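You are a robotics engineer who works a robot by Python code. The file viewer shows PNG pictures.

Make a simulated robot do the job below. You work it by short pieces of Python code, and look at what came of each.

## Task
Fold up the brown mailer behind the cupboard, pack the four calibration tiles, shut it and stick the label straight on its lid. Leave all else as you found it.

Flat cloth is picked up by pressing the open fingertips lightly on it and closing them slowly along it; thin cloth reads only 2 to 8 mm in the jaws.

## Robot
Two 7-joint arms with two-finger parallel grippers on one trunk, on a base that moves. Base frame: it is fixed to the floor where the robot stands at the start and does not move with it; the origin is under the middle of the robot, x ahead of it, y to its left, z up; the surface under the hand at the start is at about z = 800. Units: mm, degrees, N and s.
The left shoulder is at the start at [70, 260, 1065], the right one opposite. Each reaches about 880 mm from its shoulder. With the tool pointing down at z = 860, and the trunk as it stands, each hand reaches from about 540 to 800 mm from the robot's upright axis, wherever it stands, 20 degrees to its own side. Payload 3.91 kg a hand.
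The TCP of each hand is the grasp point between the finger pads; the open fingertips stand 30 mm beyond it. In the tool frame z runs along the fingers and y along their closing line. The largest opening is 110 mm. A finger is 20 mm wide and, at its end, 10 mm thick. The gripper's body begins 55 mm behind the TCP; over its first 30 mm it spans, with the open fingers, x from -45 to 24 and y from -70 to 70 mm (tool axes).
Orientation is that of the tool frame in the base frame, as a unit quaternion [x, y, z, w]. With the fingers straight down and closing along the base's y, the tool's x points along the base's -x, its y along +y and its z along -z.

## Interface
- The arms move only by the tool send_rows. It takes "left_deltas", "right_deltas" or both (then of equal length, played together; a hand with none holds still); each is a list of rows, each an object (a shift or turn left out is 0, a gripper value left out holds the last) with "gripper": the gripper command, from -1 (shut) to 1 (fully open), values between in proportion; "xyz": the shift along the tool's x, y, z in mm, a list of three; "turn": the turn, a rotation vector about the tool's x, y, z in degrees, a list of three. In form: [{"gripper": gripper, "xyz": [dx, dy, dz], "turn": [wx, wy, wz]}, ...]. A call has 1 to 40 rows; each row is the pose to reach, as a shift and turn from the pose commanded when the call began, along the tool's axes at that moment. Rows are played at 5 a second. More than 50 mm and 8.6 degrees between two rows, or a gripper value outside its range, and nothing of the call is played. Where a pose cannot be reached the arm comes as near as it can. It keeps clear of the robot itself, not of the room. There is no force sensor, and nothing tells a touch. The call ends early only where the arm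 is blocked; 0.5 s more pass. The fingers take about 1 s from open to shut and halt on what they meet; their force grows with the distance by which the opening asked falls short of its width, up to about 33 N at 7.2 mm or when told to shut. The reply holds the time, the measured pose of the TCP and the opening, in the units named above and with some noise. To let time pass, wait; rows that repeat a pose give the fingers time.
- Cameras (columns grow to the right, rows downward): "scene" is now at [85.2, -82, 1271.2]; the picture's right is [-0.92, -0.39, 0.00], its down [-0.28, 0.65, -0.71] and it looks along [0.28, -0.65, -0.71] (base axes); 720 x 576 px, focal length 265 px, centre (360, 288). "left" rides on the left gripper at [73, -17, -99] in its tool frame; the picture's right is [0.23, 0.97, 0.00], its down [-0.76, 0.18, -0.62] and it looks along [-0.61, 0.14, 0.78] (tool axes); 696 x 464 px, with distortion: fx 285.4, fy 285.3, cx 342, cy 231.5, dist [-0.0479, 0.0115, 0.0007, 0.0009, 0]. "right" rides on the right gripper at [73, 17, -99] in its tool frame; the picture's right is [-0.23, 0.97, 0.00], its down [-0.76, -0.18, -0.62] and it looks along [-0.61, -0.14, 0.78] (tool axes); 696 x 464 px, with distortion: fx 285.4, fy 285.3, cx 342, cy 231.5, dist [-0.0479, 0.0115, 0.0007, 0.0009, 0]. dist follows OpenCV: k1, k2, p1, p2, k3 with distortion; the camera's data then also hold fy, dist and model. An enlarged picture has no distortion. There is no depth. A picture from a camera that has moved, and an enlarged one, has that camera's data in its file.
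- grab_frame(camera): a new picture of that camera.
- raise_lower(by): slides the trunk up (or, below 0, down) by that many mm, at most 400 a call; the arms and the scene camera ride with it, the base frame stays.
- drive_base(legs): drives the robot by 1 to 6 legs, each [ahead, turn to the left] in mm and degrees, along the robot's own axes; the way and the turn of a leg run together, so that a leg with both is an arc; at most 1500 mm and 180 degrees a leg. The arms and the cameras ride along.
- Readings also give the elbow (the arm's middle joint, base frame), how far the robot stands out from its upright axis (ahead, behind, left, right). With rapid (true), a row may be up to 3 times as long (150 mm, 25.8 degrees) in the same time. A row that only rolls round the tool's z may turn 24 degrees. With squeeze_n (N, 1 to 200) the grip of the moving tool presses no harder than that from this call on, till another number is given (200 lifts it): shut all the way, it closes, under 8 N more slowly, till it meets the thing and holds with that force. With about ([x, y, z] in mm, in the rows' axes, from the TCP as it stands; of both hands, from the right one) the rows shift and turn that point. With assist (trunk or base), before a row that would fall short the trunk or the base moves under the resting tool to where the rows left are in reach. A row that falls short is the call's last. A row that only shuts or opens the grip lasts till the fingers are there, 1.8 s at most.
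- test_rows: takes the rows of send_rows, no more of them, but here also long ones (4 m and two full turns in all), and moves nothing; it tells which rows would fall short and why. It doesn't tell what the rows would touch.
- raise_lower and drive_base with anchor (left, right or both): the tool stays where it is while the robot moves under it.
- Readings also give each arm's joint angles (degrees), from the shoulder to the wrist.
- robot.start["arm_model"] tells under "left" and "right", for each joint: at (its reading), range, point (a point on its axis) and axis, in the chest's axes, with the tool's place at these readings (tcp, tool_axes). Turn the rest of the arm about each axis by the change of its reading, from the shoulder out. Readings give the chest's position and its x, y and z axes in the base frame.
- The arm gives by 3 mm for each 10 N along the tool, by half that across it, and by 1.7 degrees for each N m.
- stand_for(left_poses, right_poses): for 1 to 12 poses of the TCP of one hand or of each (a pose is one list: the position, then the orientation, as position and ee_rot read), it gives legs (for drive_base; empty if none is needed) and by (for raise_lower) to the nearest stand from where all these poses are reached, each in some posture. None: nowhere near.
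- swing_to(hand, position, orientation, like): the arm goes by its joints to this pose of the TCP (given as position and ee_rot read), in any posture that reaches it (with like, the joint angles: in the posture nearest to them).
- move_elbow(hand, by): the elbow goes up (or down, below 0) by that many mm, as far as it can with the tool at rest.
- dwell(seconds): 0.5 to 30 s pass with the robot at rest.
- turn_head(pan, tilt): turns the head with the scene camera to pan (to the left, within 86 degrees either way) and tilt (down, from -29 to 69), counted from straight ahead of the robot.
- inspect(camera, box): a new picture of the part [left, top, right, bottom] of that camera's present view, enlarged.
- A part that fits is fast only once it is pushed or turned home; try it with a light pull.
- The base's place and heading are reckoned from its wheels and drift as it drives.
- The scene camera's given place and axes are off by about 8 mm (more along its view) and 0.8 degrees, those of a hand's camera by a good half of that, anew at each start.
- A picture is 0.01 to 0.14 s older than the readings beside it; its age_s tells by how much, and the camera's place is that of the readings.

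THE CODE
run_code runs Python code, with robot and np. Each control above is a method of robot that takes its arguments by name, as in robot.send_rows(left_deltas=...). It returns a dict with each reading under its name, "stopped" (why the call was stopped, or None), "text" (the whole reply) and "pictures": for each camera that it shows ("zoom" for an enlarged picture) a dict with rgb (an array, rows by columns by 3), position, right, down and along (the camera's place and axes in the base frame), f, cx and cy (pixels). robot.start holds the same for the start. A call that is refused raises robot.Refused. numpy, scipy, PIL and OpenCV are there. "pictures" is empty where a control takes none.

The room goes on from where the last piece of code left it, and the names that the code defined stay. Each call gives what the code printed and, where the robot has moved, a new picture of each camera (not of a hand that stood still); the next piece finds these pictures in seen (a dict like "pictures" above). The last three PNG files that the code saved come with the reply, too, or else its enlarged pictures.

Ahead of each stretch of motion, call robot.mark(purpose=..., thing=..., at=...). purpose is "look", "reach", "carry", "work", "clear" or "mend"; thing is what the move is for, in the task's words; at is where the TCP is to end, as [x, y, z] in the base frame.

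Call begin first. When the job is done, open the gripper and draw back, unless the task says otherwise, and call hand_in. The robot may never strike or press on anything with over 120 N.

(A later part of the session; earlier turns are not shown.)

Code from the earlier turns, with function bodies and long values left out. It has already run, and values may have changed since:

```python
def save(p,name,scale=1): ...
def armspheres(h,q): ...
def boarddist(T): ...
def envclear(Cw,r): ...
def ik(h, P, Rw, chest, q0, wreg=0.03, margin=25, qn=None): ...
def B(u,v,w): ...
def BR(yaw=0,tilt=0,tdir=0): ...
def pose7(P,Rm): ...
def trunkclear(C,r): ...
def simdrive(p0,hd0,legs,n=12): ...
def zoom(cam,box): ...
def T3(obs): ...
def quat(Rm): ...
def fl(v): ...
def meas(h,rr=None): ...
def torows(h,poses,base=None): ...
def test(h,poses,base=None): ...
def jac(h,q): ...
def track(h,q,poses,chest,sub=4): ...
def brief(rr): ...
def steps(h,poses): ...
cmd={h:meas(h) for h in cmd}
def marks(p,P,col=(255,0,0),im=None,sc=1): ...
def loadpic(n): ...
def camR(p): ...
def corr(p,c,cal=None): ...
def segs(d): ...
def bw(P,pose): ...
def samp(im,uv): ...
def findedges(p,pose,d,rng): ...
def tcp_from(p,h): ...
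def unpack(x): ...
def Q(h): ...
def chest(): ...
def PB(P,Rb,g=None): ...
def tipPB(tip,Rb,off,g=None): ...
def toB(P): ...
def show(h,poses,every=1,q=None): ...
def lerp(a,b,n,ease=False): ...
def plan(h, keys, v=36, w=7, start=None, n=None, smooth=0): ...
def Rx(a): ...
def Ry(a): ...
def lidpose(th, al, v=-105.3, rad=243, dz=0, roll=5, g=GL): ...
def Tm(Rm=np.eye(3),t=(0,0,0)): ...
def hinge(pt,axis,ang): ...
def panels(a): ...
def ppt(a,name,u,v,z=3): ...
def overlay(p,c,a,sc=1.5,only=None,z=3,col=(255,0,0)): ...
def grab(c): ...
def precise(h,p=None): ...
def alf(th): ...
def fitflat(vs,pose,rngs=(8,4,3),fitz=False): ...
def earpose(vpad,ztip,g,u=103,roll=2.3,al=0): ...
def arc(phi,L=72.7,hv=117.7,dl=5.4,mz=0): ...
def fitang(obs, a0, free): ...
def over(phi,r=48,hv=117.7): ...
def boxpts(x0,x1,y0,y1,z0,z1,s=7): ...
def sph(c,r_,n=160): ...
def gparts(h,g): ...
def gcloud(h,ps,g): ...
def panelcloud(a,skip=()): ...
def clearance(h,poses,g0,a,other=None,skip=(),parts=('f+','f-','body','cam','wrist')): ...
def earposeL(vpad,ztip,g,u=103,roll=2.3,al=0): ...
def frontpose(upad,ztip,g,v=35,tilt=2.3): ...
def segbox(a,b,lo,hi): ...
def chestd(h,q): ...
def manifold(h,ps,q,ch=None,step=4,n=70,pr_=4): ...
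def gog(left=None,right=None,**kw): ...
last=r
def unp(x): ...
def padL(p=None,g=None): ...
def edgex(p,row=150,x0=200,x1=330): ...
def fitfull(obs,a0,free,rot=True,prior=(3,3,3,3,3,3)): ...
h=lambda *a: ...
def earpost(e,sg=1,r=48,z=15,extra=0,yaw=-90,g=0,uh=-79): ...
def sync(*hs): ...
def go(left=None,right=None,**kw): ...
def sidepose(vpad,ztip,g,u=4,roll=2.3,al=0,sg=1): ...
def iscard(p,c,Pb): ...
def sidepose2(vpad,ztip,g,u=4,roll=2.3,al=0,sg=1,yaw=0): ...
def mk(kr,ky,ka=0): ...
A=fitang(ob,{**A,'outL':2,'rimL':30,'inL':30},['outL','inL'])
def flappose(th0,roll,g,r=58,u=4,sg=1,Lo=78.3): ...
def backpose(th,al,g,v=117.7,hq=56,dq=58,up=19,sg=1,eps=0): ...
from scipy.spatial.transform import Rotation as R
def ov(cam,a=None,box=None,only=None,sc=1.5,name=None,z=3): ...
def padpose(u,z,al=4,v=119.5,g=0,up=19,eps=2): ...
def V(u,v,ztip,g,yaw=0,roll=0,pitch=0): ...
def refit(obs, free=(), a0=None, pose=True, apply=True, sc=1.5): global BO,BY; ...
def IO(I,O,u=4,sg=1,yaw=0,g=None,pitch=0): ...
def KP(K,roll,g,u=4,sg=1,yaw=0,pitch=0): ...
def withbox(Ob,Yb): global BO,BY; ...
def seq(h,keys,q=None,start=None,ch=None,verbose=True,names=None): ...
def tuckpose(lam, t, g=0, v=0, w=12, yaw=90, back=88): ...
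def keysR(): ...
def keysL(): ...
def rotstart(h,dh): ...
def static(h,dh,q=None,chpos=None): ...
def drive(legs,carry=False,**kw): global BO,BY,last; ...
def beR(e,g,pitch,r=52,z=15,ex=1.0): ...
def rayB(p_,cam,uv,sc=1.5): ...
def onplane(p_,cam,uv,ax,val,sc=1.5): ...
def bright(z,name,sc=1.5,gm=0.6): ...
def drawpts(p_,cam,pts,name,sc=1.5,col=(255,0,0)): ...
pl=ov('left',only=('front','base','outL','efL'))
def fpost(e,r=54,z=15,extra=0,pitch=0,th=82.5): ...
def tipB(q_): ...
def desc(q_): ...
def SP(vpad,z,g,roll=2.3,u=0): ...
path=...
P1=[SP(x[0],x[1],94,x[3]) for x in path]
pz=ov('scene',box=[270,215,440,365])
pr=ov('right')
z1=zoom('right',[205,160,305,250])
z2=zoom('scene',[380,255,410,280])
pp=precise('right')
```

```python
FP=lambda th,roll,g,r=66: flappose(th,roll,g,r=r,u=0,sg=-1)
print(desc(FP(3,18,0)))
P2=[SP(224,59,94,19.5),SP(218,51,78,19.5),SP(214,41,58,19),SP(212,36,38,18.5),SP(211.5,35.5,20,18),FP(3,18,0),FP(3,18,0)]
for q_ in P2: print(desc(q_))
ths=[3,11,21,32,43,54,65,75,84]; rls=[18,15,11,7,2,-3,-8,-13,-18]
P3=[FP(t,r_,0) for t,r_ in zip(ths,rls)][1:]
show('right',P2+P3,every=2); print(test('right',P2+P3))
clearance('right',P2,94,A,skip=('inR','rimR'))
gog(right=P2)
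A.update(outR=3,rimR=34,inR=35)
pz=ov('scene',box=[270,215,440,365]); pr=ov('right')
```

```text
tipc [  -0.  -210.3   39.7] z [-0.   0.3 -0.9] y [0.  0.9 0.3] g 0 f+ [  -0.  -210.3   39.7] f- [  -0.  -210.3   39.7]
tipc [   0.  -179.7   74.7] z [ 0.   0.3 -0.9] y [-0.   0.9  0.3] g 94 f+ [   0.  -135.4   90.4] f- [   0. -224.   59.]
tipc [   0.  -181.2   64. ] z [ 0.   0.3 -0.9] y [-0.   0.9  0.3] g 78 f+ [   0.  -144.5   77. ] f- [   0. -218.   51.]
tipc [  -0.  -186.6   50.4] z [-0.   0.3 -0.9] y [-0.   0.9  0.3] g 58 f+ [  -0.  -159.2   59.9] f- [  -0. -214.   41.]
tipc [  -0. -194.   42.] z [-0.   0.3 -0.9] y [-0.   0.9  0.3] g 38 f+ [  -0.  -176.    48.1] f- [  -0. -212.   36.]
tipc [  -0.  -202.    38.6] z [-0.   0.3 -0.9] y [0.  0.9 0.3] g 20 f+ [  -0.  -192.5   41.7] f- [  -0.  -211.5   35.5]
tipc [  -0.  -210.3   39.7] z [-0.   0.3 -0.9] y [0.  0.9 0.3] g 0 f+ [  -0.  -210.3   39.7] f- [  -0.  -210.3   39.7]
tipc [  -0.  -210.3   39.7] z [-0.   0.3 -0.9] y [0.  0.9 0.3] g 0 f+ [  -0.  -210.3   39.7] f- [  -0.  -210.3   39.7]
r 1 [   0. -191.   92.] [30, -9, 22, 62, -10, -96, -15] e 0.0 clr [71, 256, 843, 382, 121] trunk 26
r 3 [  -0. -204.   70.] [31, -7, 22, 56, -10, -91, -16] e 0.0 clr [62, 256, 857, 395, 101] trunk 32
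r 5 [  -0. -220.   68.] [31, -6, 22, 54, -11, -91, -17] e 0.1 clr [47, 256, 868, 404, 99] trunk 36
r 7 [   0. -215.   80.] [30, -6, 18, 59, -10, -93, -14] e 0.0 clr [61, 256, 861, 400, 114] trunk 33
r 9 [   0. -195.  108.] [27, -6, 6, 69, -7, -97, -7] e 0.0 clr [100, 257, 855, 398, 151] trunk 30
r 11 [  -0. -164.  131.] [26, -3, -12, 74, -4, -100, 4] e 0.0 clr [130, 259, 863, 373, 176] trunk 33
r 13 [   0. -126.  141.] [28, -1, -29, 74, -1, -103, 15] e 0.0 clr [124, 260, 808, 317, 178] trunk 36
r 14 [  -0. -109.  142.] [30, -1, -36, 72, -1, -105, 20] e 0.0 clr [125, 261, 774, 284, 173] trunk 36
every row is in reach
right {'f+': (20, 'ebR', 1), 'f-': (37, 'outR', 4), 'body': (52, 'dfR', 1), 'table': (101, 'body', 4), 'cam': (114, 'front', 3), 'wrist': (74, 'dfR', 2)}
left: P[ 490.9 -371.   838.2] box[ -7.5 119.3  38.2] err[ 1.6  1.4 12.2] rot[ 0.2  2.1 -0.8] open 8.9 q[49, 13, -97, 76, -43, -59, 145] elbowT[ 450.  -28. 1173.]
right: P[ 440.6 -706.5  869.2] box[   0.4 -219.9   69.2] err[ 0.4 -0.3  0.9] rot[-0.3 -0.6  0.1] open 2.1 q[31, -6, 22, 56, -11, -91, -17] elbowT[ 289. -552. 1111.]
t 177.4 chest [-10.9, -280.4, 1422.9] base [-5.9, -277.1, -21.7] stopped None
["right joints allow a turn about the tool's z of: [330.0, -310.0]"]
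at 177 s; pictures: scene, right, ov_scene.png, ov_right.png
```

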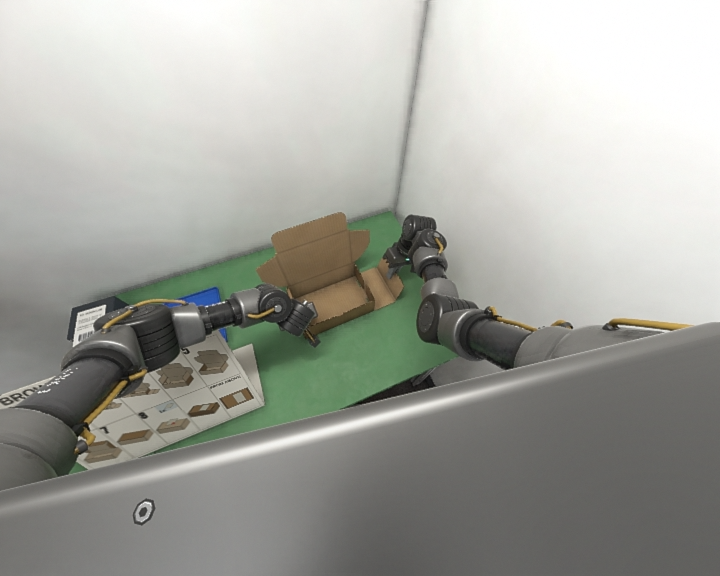

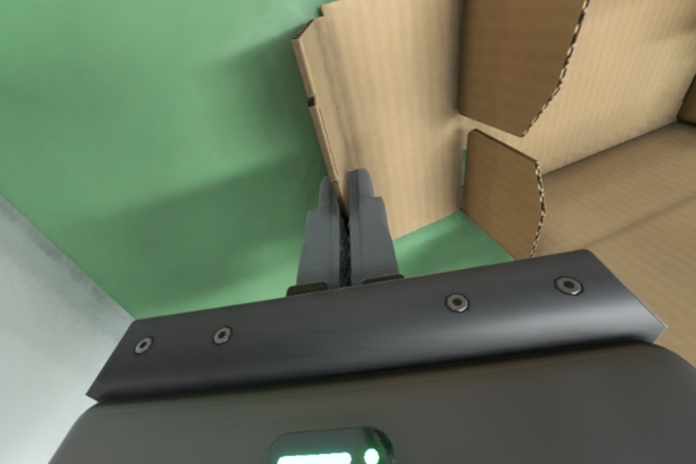

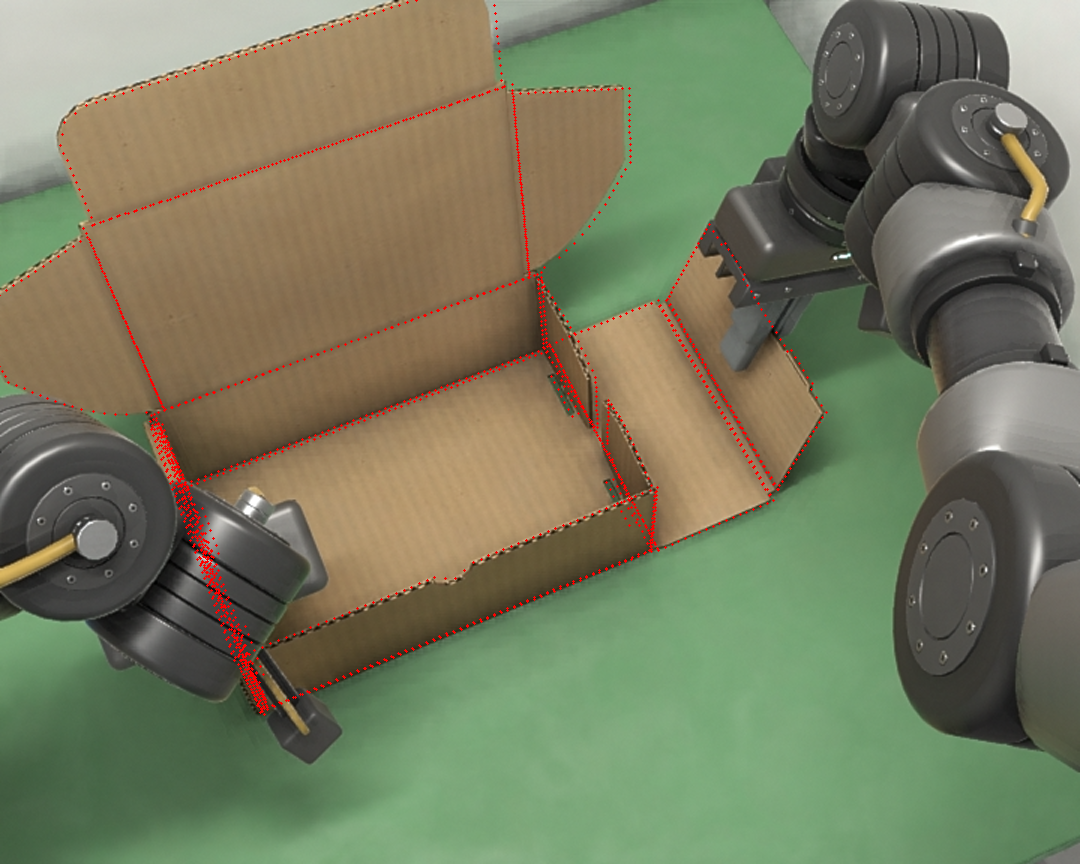

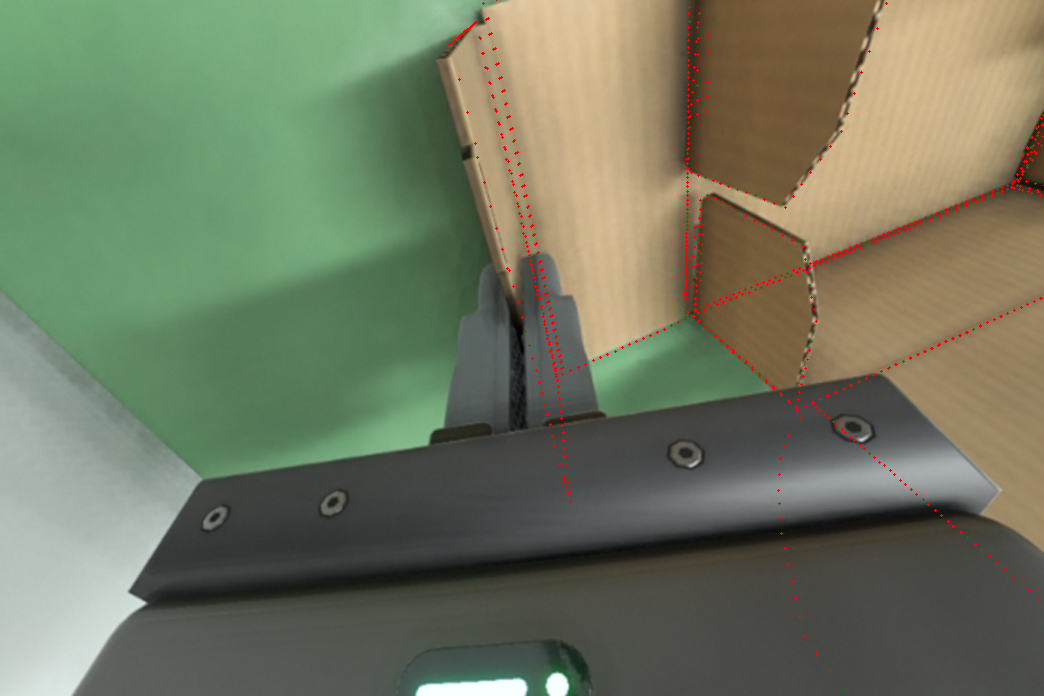

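```python
ths=[10,18,27,36,46,56,66,76,84]; rls=[12,5,-2,-8,-13,-17,-20,-21,-21]
P3=[FP(t,r_,0) for t,r_ in zip(ths,rls)]
show('right',P3,every=2); print(test('right',P3))
clearance('right',P3,2,A,other=(cmd['left'],9),skip=('inR','rimR','outR'))
gog(right=P3)
A.update(outR=84,rimR=13,inR=14,efR=89,ebR=89)
pz=ov('scene',box=[270,215,440,365]); pr=ov('right')
```

```text
r 1 [   0. -201.   91.] [26, -4, 3, 66, -6, -93, -7] e 0.0 clr [97, 257, 863, 405, 135] trunk 33
r 3 [  -0. -175.  113.] [26, 0, -18, 71, -1, -97, 6] e 0.0 clr [114, 259, 868, 376, 154] trunk 40
r 5 [  -0. -145.  129.] [29, 1, -33, 72, 1, -102, 15] e 0.0 clr [108, 260, 814, 321, 161] trunk 42
r 7 [  -0. -116.  139.] [32, 0, -40, 71, 3, -105, 20] e 0.0 clr [117, 261, 772, 281, 166] trunk 39
r 8 [   0. -106.  141.] [32, -1, -41, 71, 3, -105, 21] e 0.0 clr [123, 262, 761, 271, 168] trunk 37
every row is in reach
right {'f+': (37, 'ebR', 6), 'hand': (88, 'cam', 8), 'f-': (43, 'ebR', 7), 'body': (48, 'dfR', 2), 'table': (121, 'body', 0), 'cam': (112, 'front', 2), 'wrist': (48, 'tuck', 6)}
left: P[ 490.8 -371.1  838.2] box[ -7.5 119.1  38.2] err[ 1.5  1.3 12.2] rot[ 0.1  2.1 -0.8] open 8.9 q[49, 13, -97, 76, -43, -59, 145] elbowT[ 448.  -29. 1174.]
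right: P[ 458.5 -593.1  943.6] box[  -1.4 -105.1  143.6] err[-1.4  0.4  2.7] rot[-0.7 -0.4  0.1] open 2.1 q[32, 0, -42, 72, 2, -106, 22] elbowT[ 289. -564. 1114.]
t 179.6 chest [-11.4, -278.6, 1422.2] base [-5.9, -277.1, -21.7] stopped None
["right joints allow a turn about the tool's z of: [210.0, -10.0]"]
at 180 s; pictures: scene, right, ov_scene.png, ov_right.png
```

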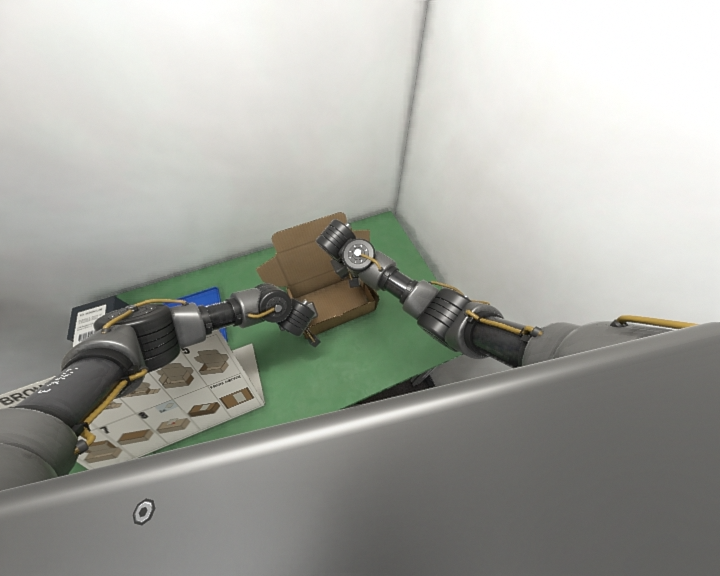

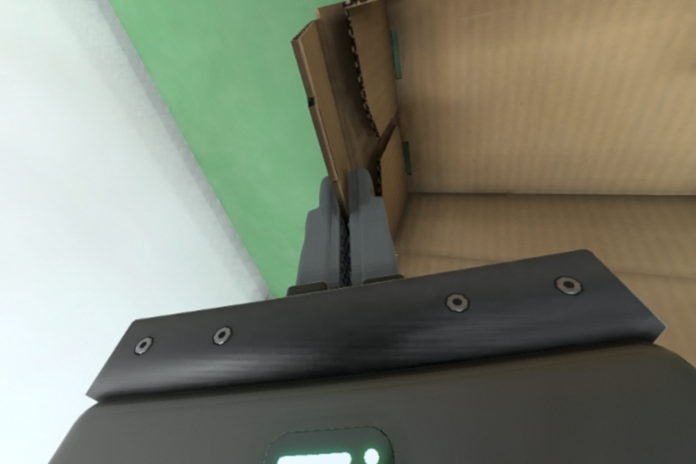

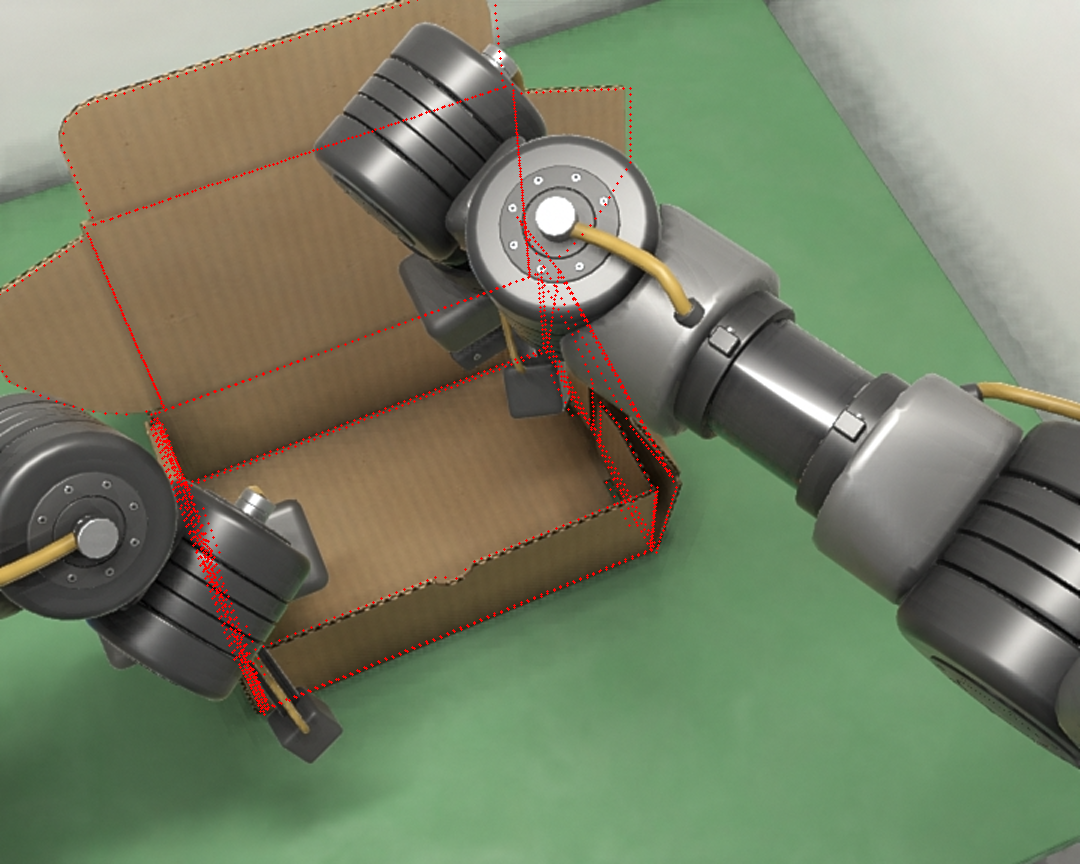

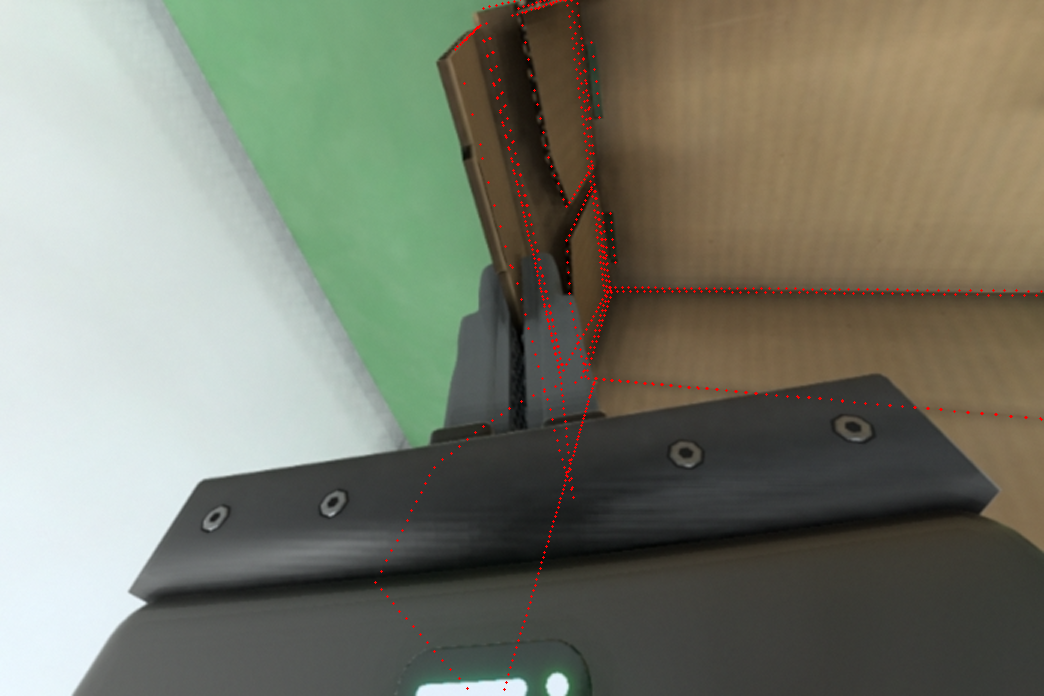

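```python
TR=[V(0,-134,116,12,roll=-14),V(0,-161,122,16,roll=-7,pitch=-2),V(0,-190,131,14,roll=-1,pitch=-4),V(0,-220,137,10,roll=2,pitch=-5),V(0,-243,131,8,roll=2,pitch=-4)]
show('right',TR); print(test('right',TR))
robot.mark(purpose='reach',thing='outside of the right side wall of the brown mailer',at=fl(V(0,-232,90,8)[0]))
gog(right=TR)
A.update(outR=37,rimR=15,inR=15,efR=87,ebR=87)
pz=ov('scene',box=[270,215,440,365]); pr=ov('right')
```

```text
r 0 [   0. -127.  145.] [29, 0, -31, 75, 1, -104, 14] e 0.0 clr [121, 261, 805, 315, 180] trunk 37
r 1 [  -1. -157.  152.] [26, -1, -19, 80, 0, -103, 5] e 0.1 clr [121, 267, 851, 359, 194] trunk 38
r 2 [  -2. -189.  161.] [24, -3, -7, 83, -1, -103, -4] e 0.1 clr [117, 273, 866, 397, 205] trunk 35
r 3 [  -3. -221.  167.] [25, -3, 2, 83, -2, -103, -10] e 0.0 clr [81, 276, 867, 412, 206] trunk 36
r 4 [  -2. -244.  161.] [26, -2, 4, 80, -3, -102, -12] e 0.0 clr [58, 272, 877, 420, 208] trunk 40
every row is in reach
left: P[ 490.8 -371.1  838.2] box[ -7.5 119.1  38.2] err[ 1.5  1.3 12.2] rot[ 0.1  2.1 -0.7] open 8.9 q[49, 13, -96, 76, -43, -59, 145] elbowT[ 450.  -28. 1171.]
right: P[ 434.4 -729.2  962.1] box[  -1.8 -243.3  162.1] err[0.3 0.7 1.2] rot[-0.2 -0.4 -0.2] open 8.9 q[29, -5, 20, 76, -48, -104, 20] elbowT[ 280. -560. 1106.]
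t 182.6 chest [-10.9, -279.1, 1422.1] base [-5.9, -277.1, -21.7] stopped None
["right joints allow a turn about the tool's z of: [240.0, 0.0]"]
at 183 s; pictures: scene, right, ov_scene.png, ov_right.png
```

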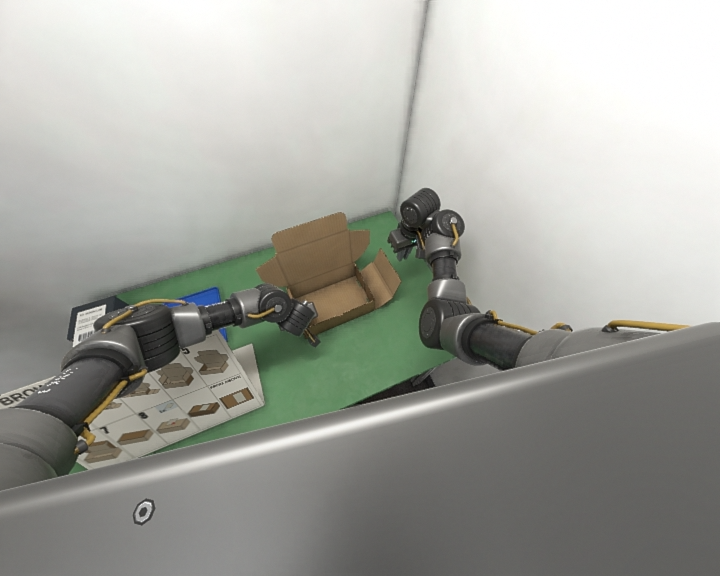

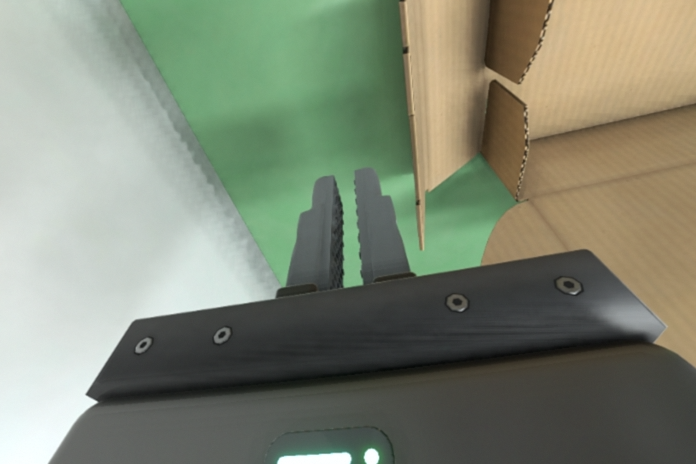

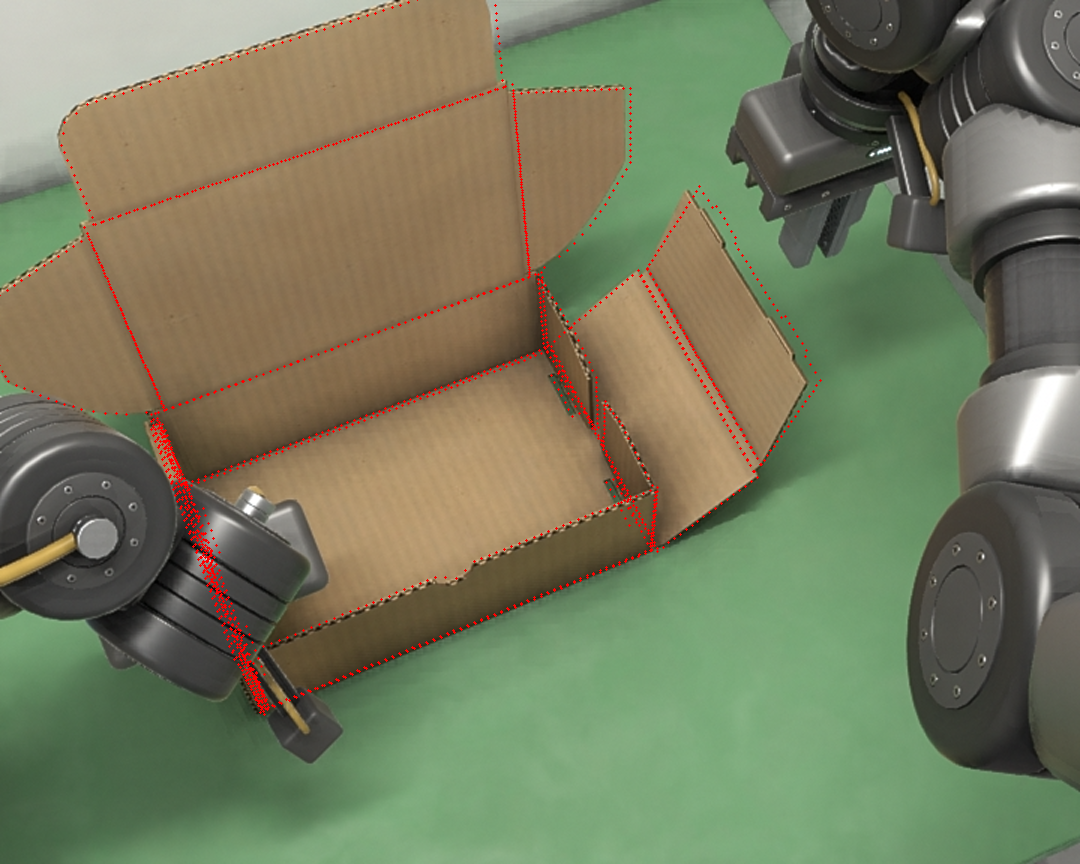

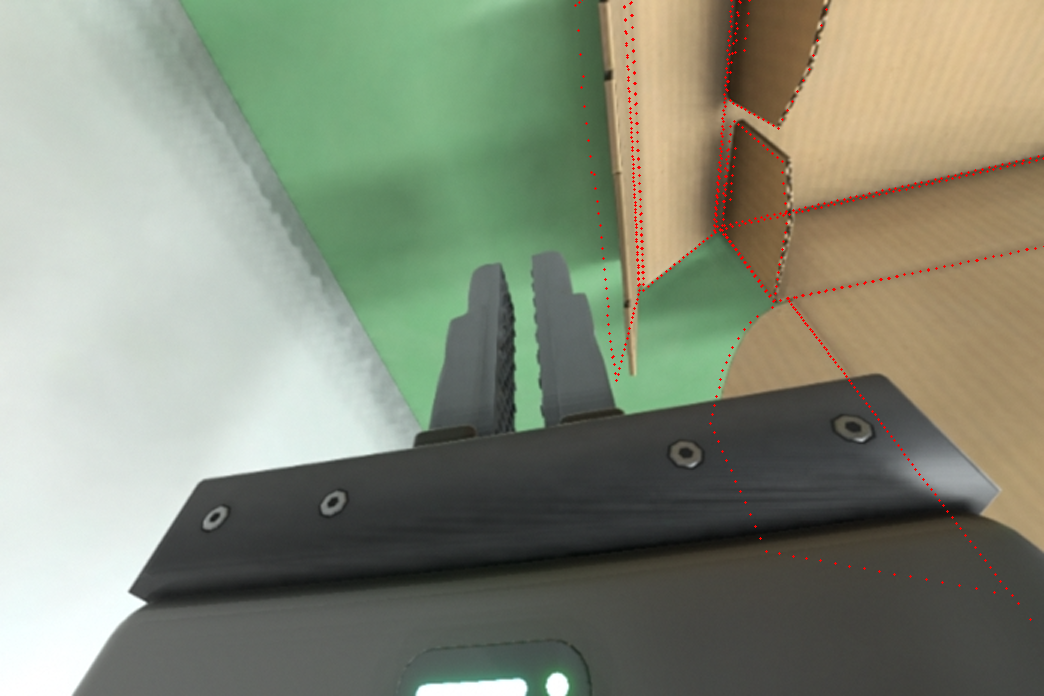

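```python
A.update(rimR=17.5,inR=17.5); print(ppt(A,'inR',0,-276.4,1.4)); print(static('right',0))
def KR(K,roll,g,pitch,u=2): return KP(K,roll,g,u=u,sg=-1,pitch=pitch)
def IR(I,O,pitch,u=2,g=None): return IO(I,O,u=u,sg=-1,pitch=pitch,g=g)
S1=[KR((222,108),2,8,-6),KR((208,92),4,10,-7),KR((190,104),8,24,-8),KR((166,117),13,42,-9),KR((140,123),18,58,-10),KR((114,122),23,72,-10),IR((102,110),(167,78),-10),IR((88,95),(143,67),-10),IR((79,81),(126,58),-12,u=4)]
S2=[IR((79,64),(123.5,47),-16,u=6),IR((84,47),(123,37),-21,u=9),IR((93,31),(122.8,27.5),-26,u=12),IR((103,23),(122.6,22),-30,u=14),IR((112.6,22),(122.4,22),-30,u=14,g=0),IR((112.6,22),(122.4,22),-30,u=14,g=0)]
show('right',S1+S2); print(test('right',S1+S2))
clearance('right',S1[:2],8,A)
clearance('right',S1[2:]+S2,24,dict(A,outR=90,rimR=90,inR=90),other=(cmd['left'],9),skip=('inR','rimR','outR','ebR','efR'))
```

```text
[   0.  -207.8  122. ]
[ 46. 274. 867. 406. 207.]
r 0 [  -1. -237.  137.] [27, -3, 15, 74, -47, -97, 22] e 0.0 clr [47, 277, 878, 419, 184] trunk 40
r 1 [  -2. -225.  121.] [26, -3, 14, 72, -47, -93, 23] e 0.0 clr [51, 281, 878, 420, 166] trunk 40
r 2 [  -2. -216.  130.] [27, -7, 22, 74, -50, -96, 19] e 0.0 clr [52, 283, 857, 400, 172] trunk 32
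r 3 [  -3. -203.  139.] [28, -11, 30, 75, -52, -99, 15] e 0.0 clr [56, 284, 834, 376, 176] trunk 23
r 4 [  -3. -186.  139.] [29, -14, 37, 74, -53, -100, 12] e 0.0 clr [63, 285, 815, 359, 170] trunk 16
r 5 [  -3. -168.  131.] [30, -16, 41, 72, -53, -99, 9] e 0.0 clr [70, 284, 806, 350, 157] trunk 13
r 6 [  -3. -148.  121.] [30, -17, 42, 69, -53, -97, 9] e 0.0 clr [81, 284, 801, 346, 142] trunk 12
r 7 [  -3. -129.  107.] [28, -17, 38, 67, -52, -93, 10] e 0.0 clr [94, 284, 801, 348, 128] trunk 11
r 8 [  -2. -116.   96.] [26, -16, 33, 67, -50, -88, 11] e 0.0 clr [105, 285, 801, 352, 117] trunk 11
r 9 [  -2. -112.   82.] [21, -13, 21, 70, -45, -79, 13] e 0.0 clr [117, 291, 811, 358, 110] trunk 16
r 10 [  -1. -111.   69.] [16, -7, 6, 74, -34, -70, 15] e 0.0 clr [135, 299, 831, 347, 102] trunk 27
r 11 [  -1. -111.   56.] [13, -1, -11, 77, -17, -62, 16] e 0.0 clr [134, 309, 826, 337, 83] trunk 39
r 12 [  -1. -114.   48.] [12, 2, -19, 77, -8, -57, 15] e 0.0 clr [120, 315, 823, 335, 67] trunk 48
r 13 [  -1. -118.   48.] [12, 3, -24, 77, -2, -58, 15] e 0.0 clr [115, 317, 822, 334, 66] trunk 50
r 14 [  -1. -118.   48.] [12, 3, -24, 77, -2, -58, 15] e 0.0 clr [115, 317, 822, 334, 66] trunk 50
every row is in reach
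right {'f+': (2, 'inR', 1), 'f-': (22, 'inR', 1), 'body': (49, 'inR', 1), 'table': (168, 'body', 1), 'cam': (79, 'inR', 1), 'wrist': (96, 'inR', 1)}
right {'f+': (16, 'base', 12), 'hand': (114, 'body', 10), 'f-': (16, 'base', 12), 'body': (26, 'front', 10), 'table': (74, 'cam', 10), 'cam': (39, 'front', 12), 'wrist': (51, 'front', 12)}
at 183 s; pictures: scene
```

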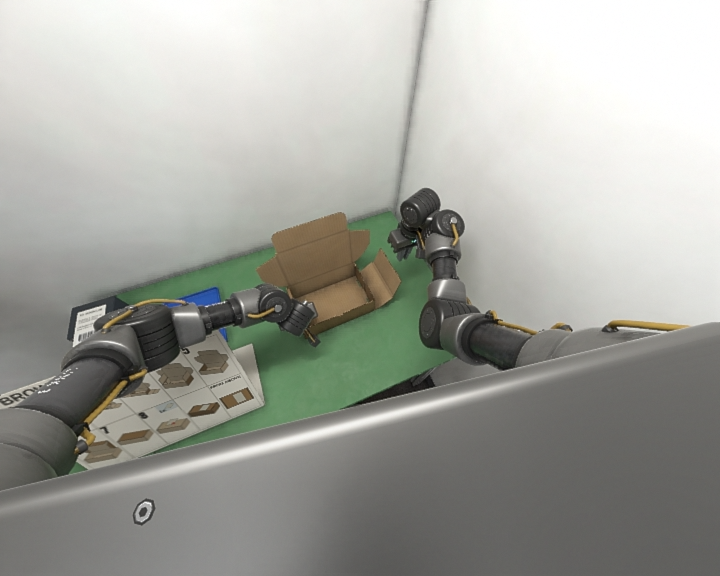

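```python
robot.mark(purpose='work',thing='right side wall of the brown mailer',at=fl(S2[-1][0]))
gog(right=S1)
A.update(outR=89,rimR=45,inR=45,efR=90,ebR=90)
pz=ov('scene',box=[270,215,440,365]); pr=ov('right')
```

```text
left: P[ 490.8 -371.2  838.1] box[ -7.5 119.   38.1] err[ 1.5  1.2 12.1] rot[-0.1  2.3 -0.8] open 8.9 q[49, 13, -96, 76, -44, -59, 145] elbowT[ 445.  -28. 1170.]
right: P[ 457.6 -604.9  897.7] box[  -0.2 -116.9   97.7] err[ 1.4 -1.2  1.8] rot[ 0.3 -0.2 -0.1] open 52.8 q[27, -13, 31, 63, -63, -85, 24] elbowT[ 268. -516. 1101.]
t 185.4 chest [-11.2, -278.8, 1421.7] base [-5.9, -277.1, -21.7] stopped None
["right joints allow a turn about the tool's z of: [0.0, -310.0]"]
at 185 s; pictures: scene, right, ov_scene.png, ov_right.png
```

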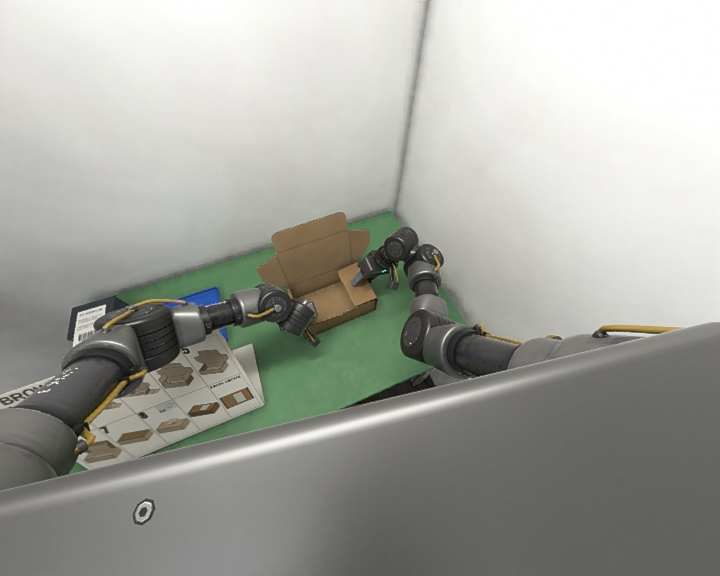

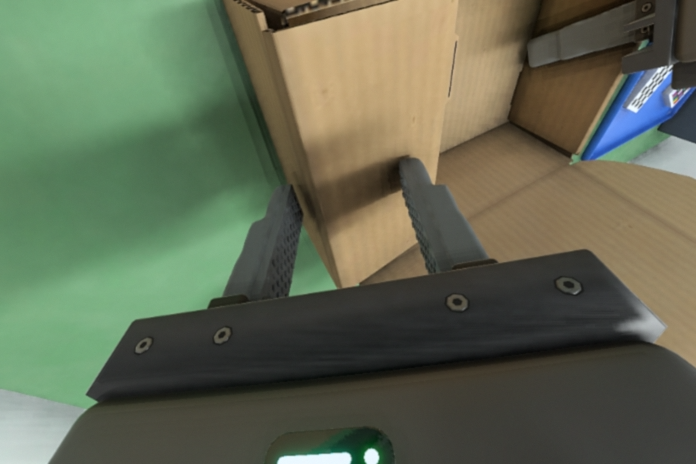

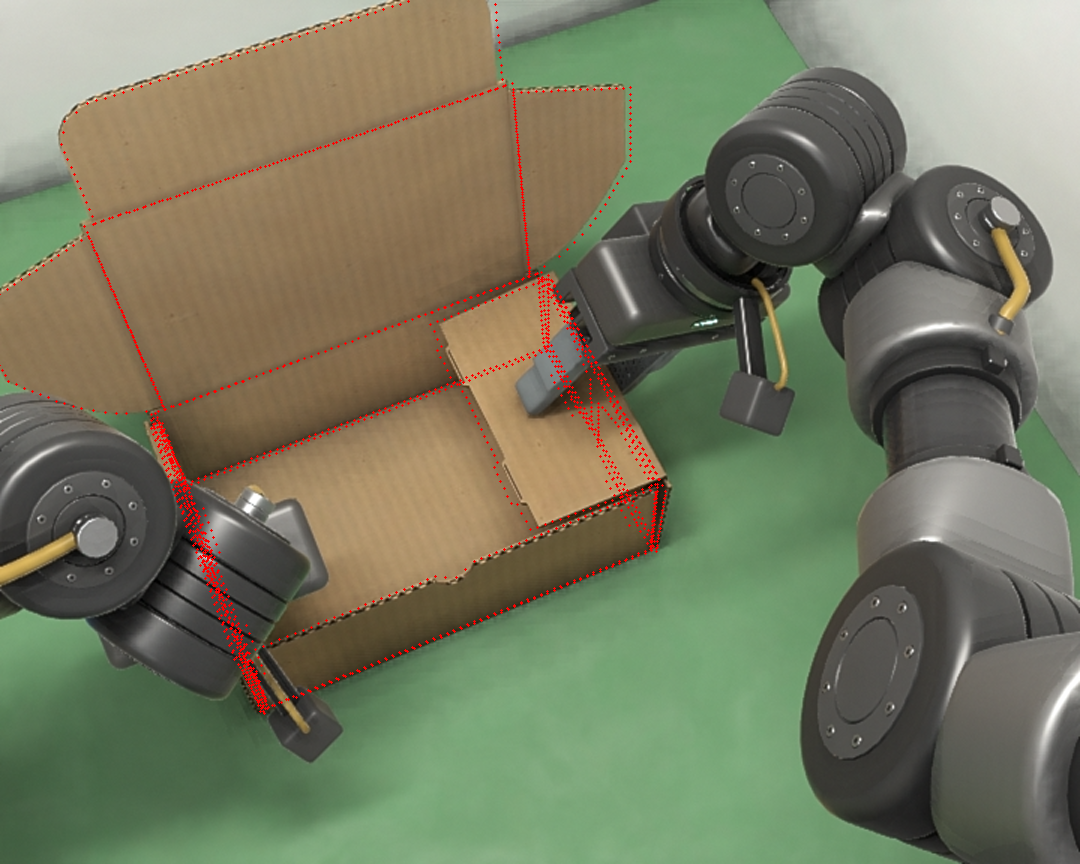

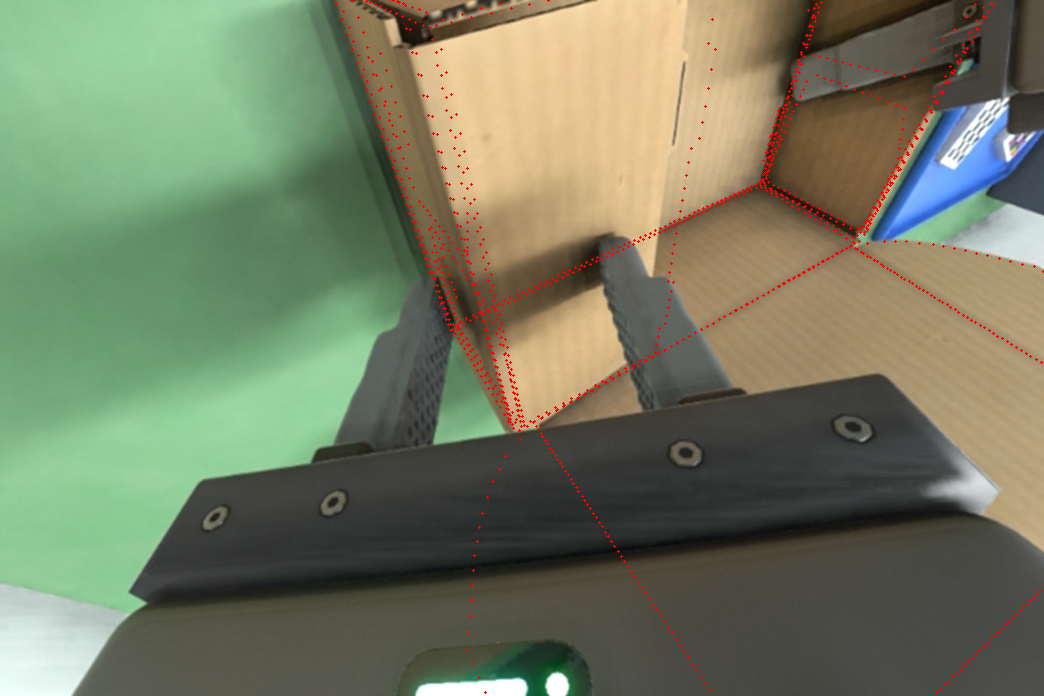

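```python
z1=zoom('right',[215,0,400,70]); bright(z1,'a.png',gm=0.8)
z2=zoom('scene',[345,290,385,322]); bright(z2,'b.png',gm=0.8,sc=1.2)
show('right',S2); print(test('right',S2))
```

```text
r 0 [  -2. -112.   82.] [21, -9, 18, 68, -54, -76, 24] e 0.0 clr [103, 291, 832, 358, 110] trunk 23
r 1 [  -1. -111.   69.] [16, -4, 2, 73, -40, -68, 24] e 0.0 clr [125, 299, 837, 347, 102] trunk 33
r 2 [  -1. -111.   56.] [14, 1, -15, 77, -21, -61, 23] e 0.0 clr [117, 309, 826, 337, 83] trunk 46
r 3 [  -1. -114.   48.] [13, 4, -23, 77, -10, -57, 22] e 0.0 clr [103, 315, 823, 335, 67] trunk 53
r 4 [  -1. -118.   48.] [13, 5, -27, 77, -5, -58, 21] e 0.0 clr [99, 317, 822, 334, 66] trunk 55
r 5 [  -1. -118.   48.] [13, 5, -27, 77, -5, -58, 21] e 0.0 clr [99, 317, 822, 334, 66] trunk 55
every row is in reach
at 185 s; pictures: scene, a.png, b.png
```

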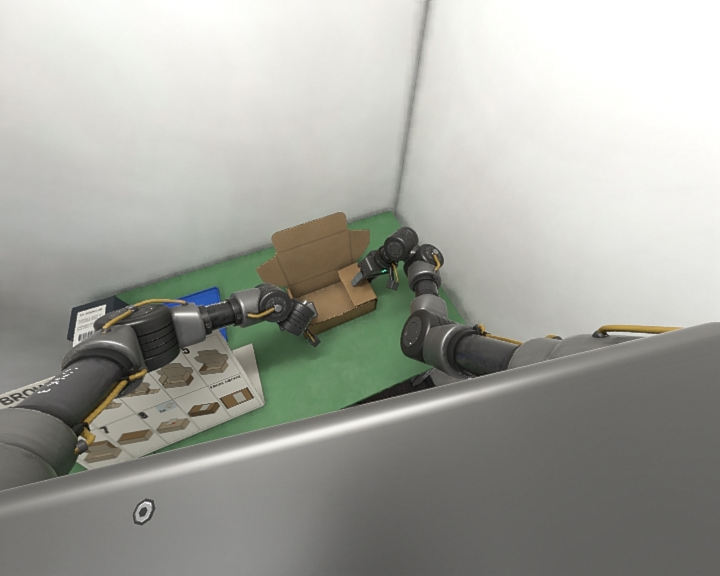

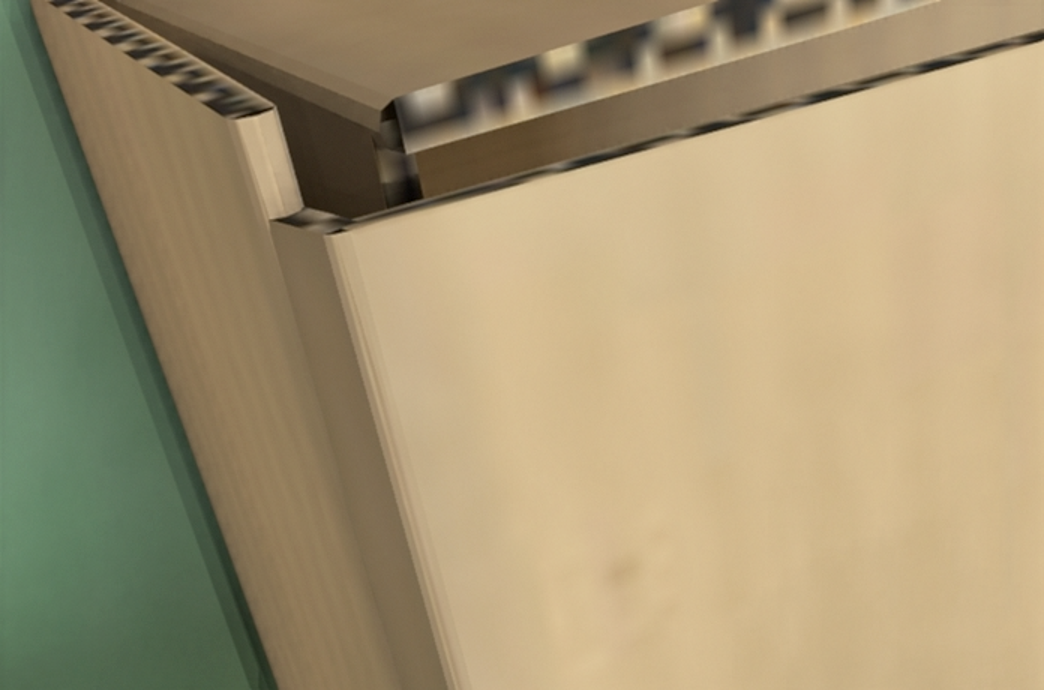

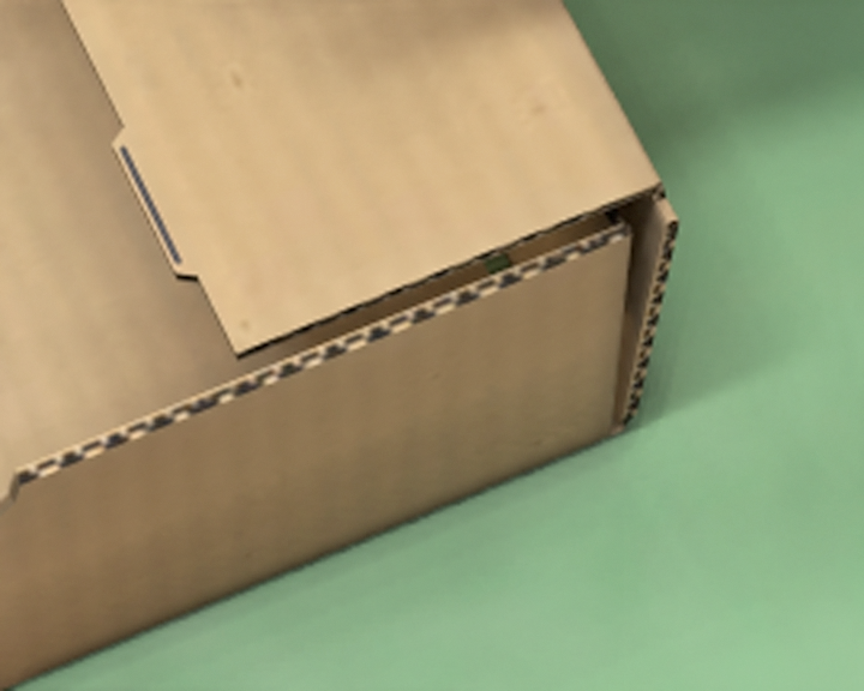

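```python
gog(right=S2)
A.update(outR=90,rimR=70,inR=110)
z2=zoom('right',[265,235,395,325]); bright(z2,'a.png')
pz=ov('scene',box=[270,215,440,365]); pl=grab('left'); save(pl,'l.png',1.5)
```

```text
Traceback (most recent call last):
  File "code150", line 1, in <module>
    gog(right=S2)
    ~~~^^^^^^^^^^
  File "code56", line 9, in gog
    return go(left,right,**kw)
  File "code75", line 7, in go
    try: rr=_go(left,right,**kw)
            ~~~^^^^^^^^^^^^^^^^^
  File "code27", line 15, in go
    rr=robot.send_rows(**a,**kw);last=rr
Refused: row 3 steps farther than a row can; nothing moved
at 185 s; pictures: scene
```

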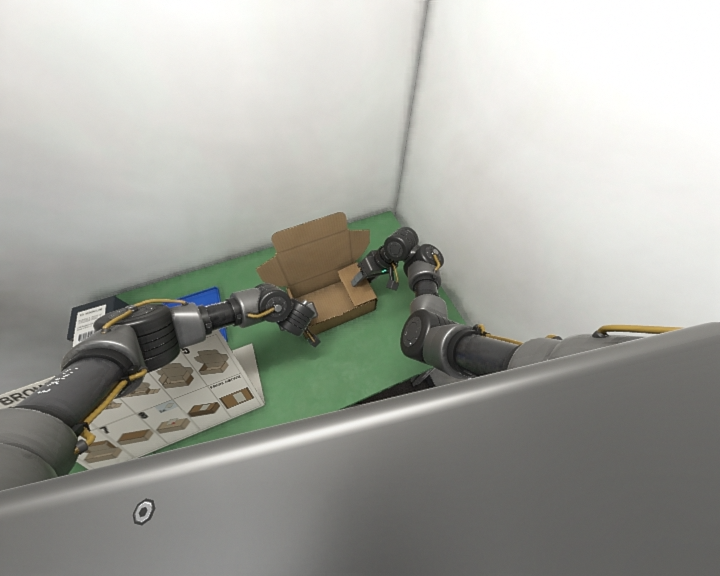

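```python
def interp(a,b,f):
    rv=R.from_matrix(a[1].T@b[1]).as_rotvec()
    g=b[2] if (a[2] is None or b[2] is None) else a[2]+(b[2]-a[2])*f
    return (a[0]+(b[0]-a[0])*f,a[1]@R.from_rotvec(rv*f).as_matrix(),g)
def dens(h,poses,v=48,w=8.3,g0=None):
    cur=(cmd[h][0],cmd[h][1],last[h+'_opening'] if g0 is None else g0); out=[]
    for k in poses:
        d_=np.linalg.norm(k[0]-cur[0]); an=np.degrees(np.linalg.norm(R.from_matrix(cur[1].T@k[1]).as_rotvec()))
        n=int(np.ceil(max(d_/v,an/w,1e-6)))
        out+=[interp(cur,k,j/n) for j in range(1,n+1)]; cur=k
    return out
S2=[IR((79,65),(123.5,48),-16,u=6),IR((83,50),(123,39),-20,u=8),IR((90,36),(122.8,31),-24,u=11),IR((98,26),(122.6,24.5),-28,u=13),IR((105,22),(122.6,22),-30,u=14),IR((112.6,22),(122.4,22),-30,u=14,g=0),IR((112.6,22),(122.4,22),-30,u=14,g=0)]
S2d=dens('right',S2); print(len(S2d))
gog(right=S2d)
A.update(outR=90,rimR=70,inR=110)
z2=zoom('right',[265,235,395,325]); bright(z2,'a.png')
pz=ov('scene',box=[270,215,440,365]); pl=grab('left'); save(pl,'l.png',1.5)
```

```text
7
left: P[ 490.9 -371.1  838.1] box[ -7.4 119.2  38.1] err[ 1.6  1.3 12.1] rot[-0.1  2.3 -0.6] open 8.9 q[49, 13, -96, 76, -44, -59, 145] elbowT[ 445.  -28. 1170.]
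right: P[ 456.6 -605.   849.4] box[  -1.2 -117.2   49.4] err[-0.2  0.3  1.4] rot[-0.1 -0.5  0.1] open 8.8 q[13, 6, -28, 78, -5, -58, 23] elbowT[ 179. -591. 1061.]
t 187.3 chest [-11.1, -278.4, 1421.7] base [-5.9, -277.1, -21.7] stopped None
["right joints allow a turn about the tool's z of: [60.0, -320.0]"]
at 188 s; pictures: scene, right, a.png, ov_scene.png, l.png
```

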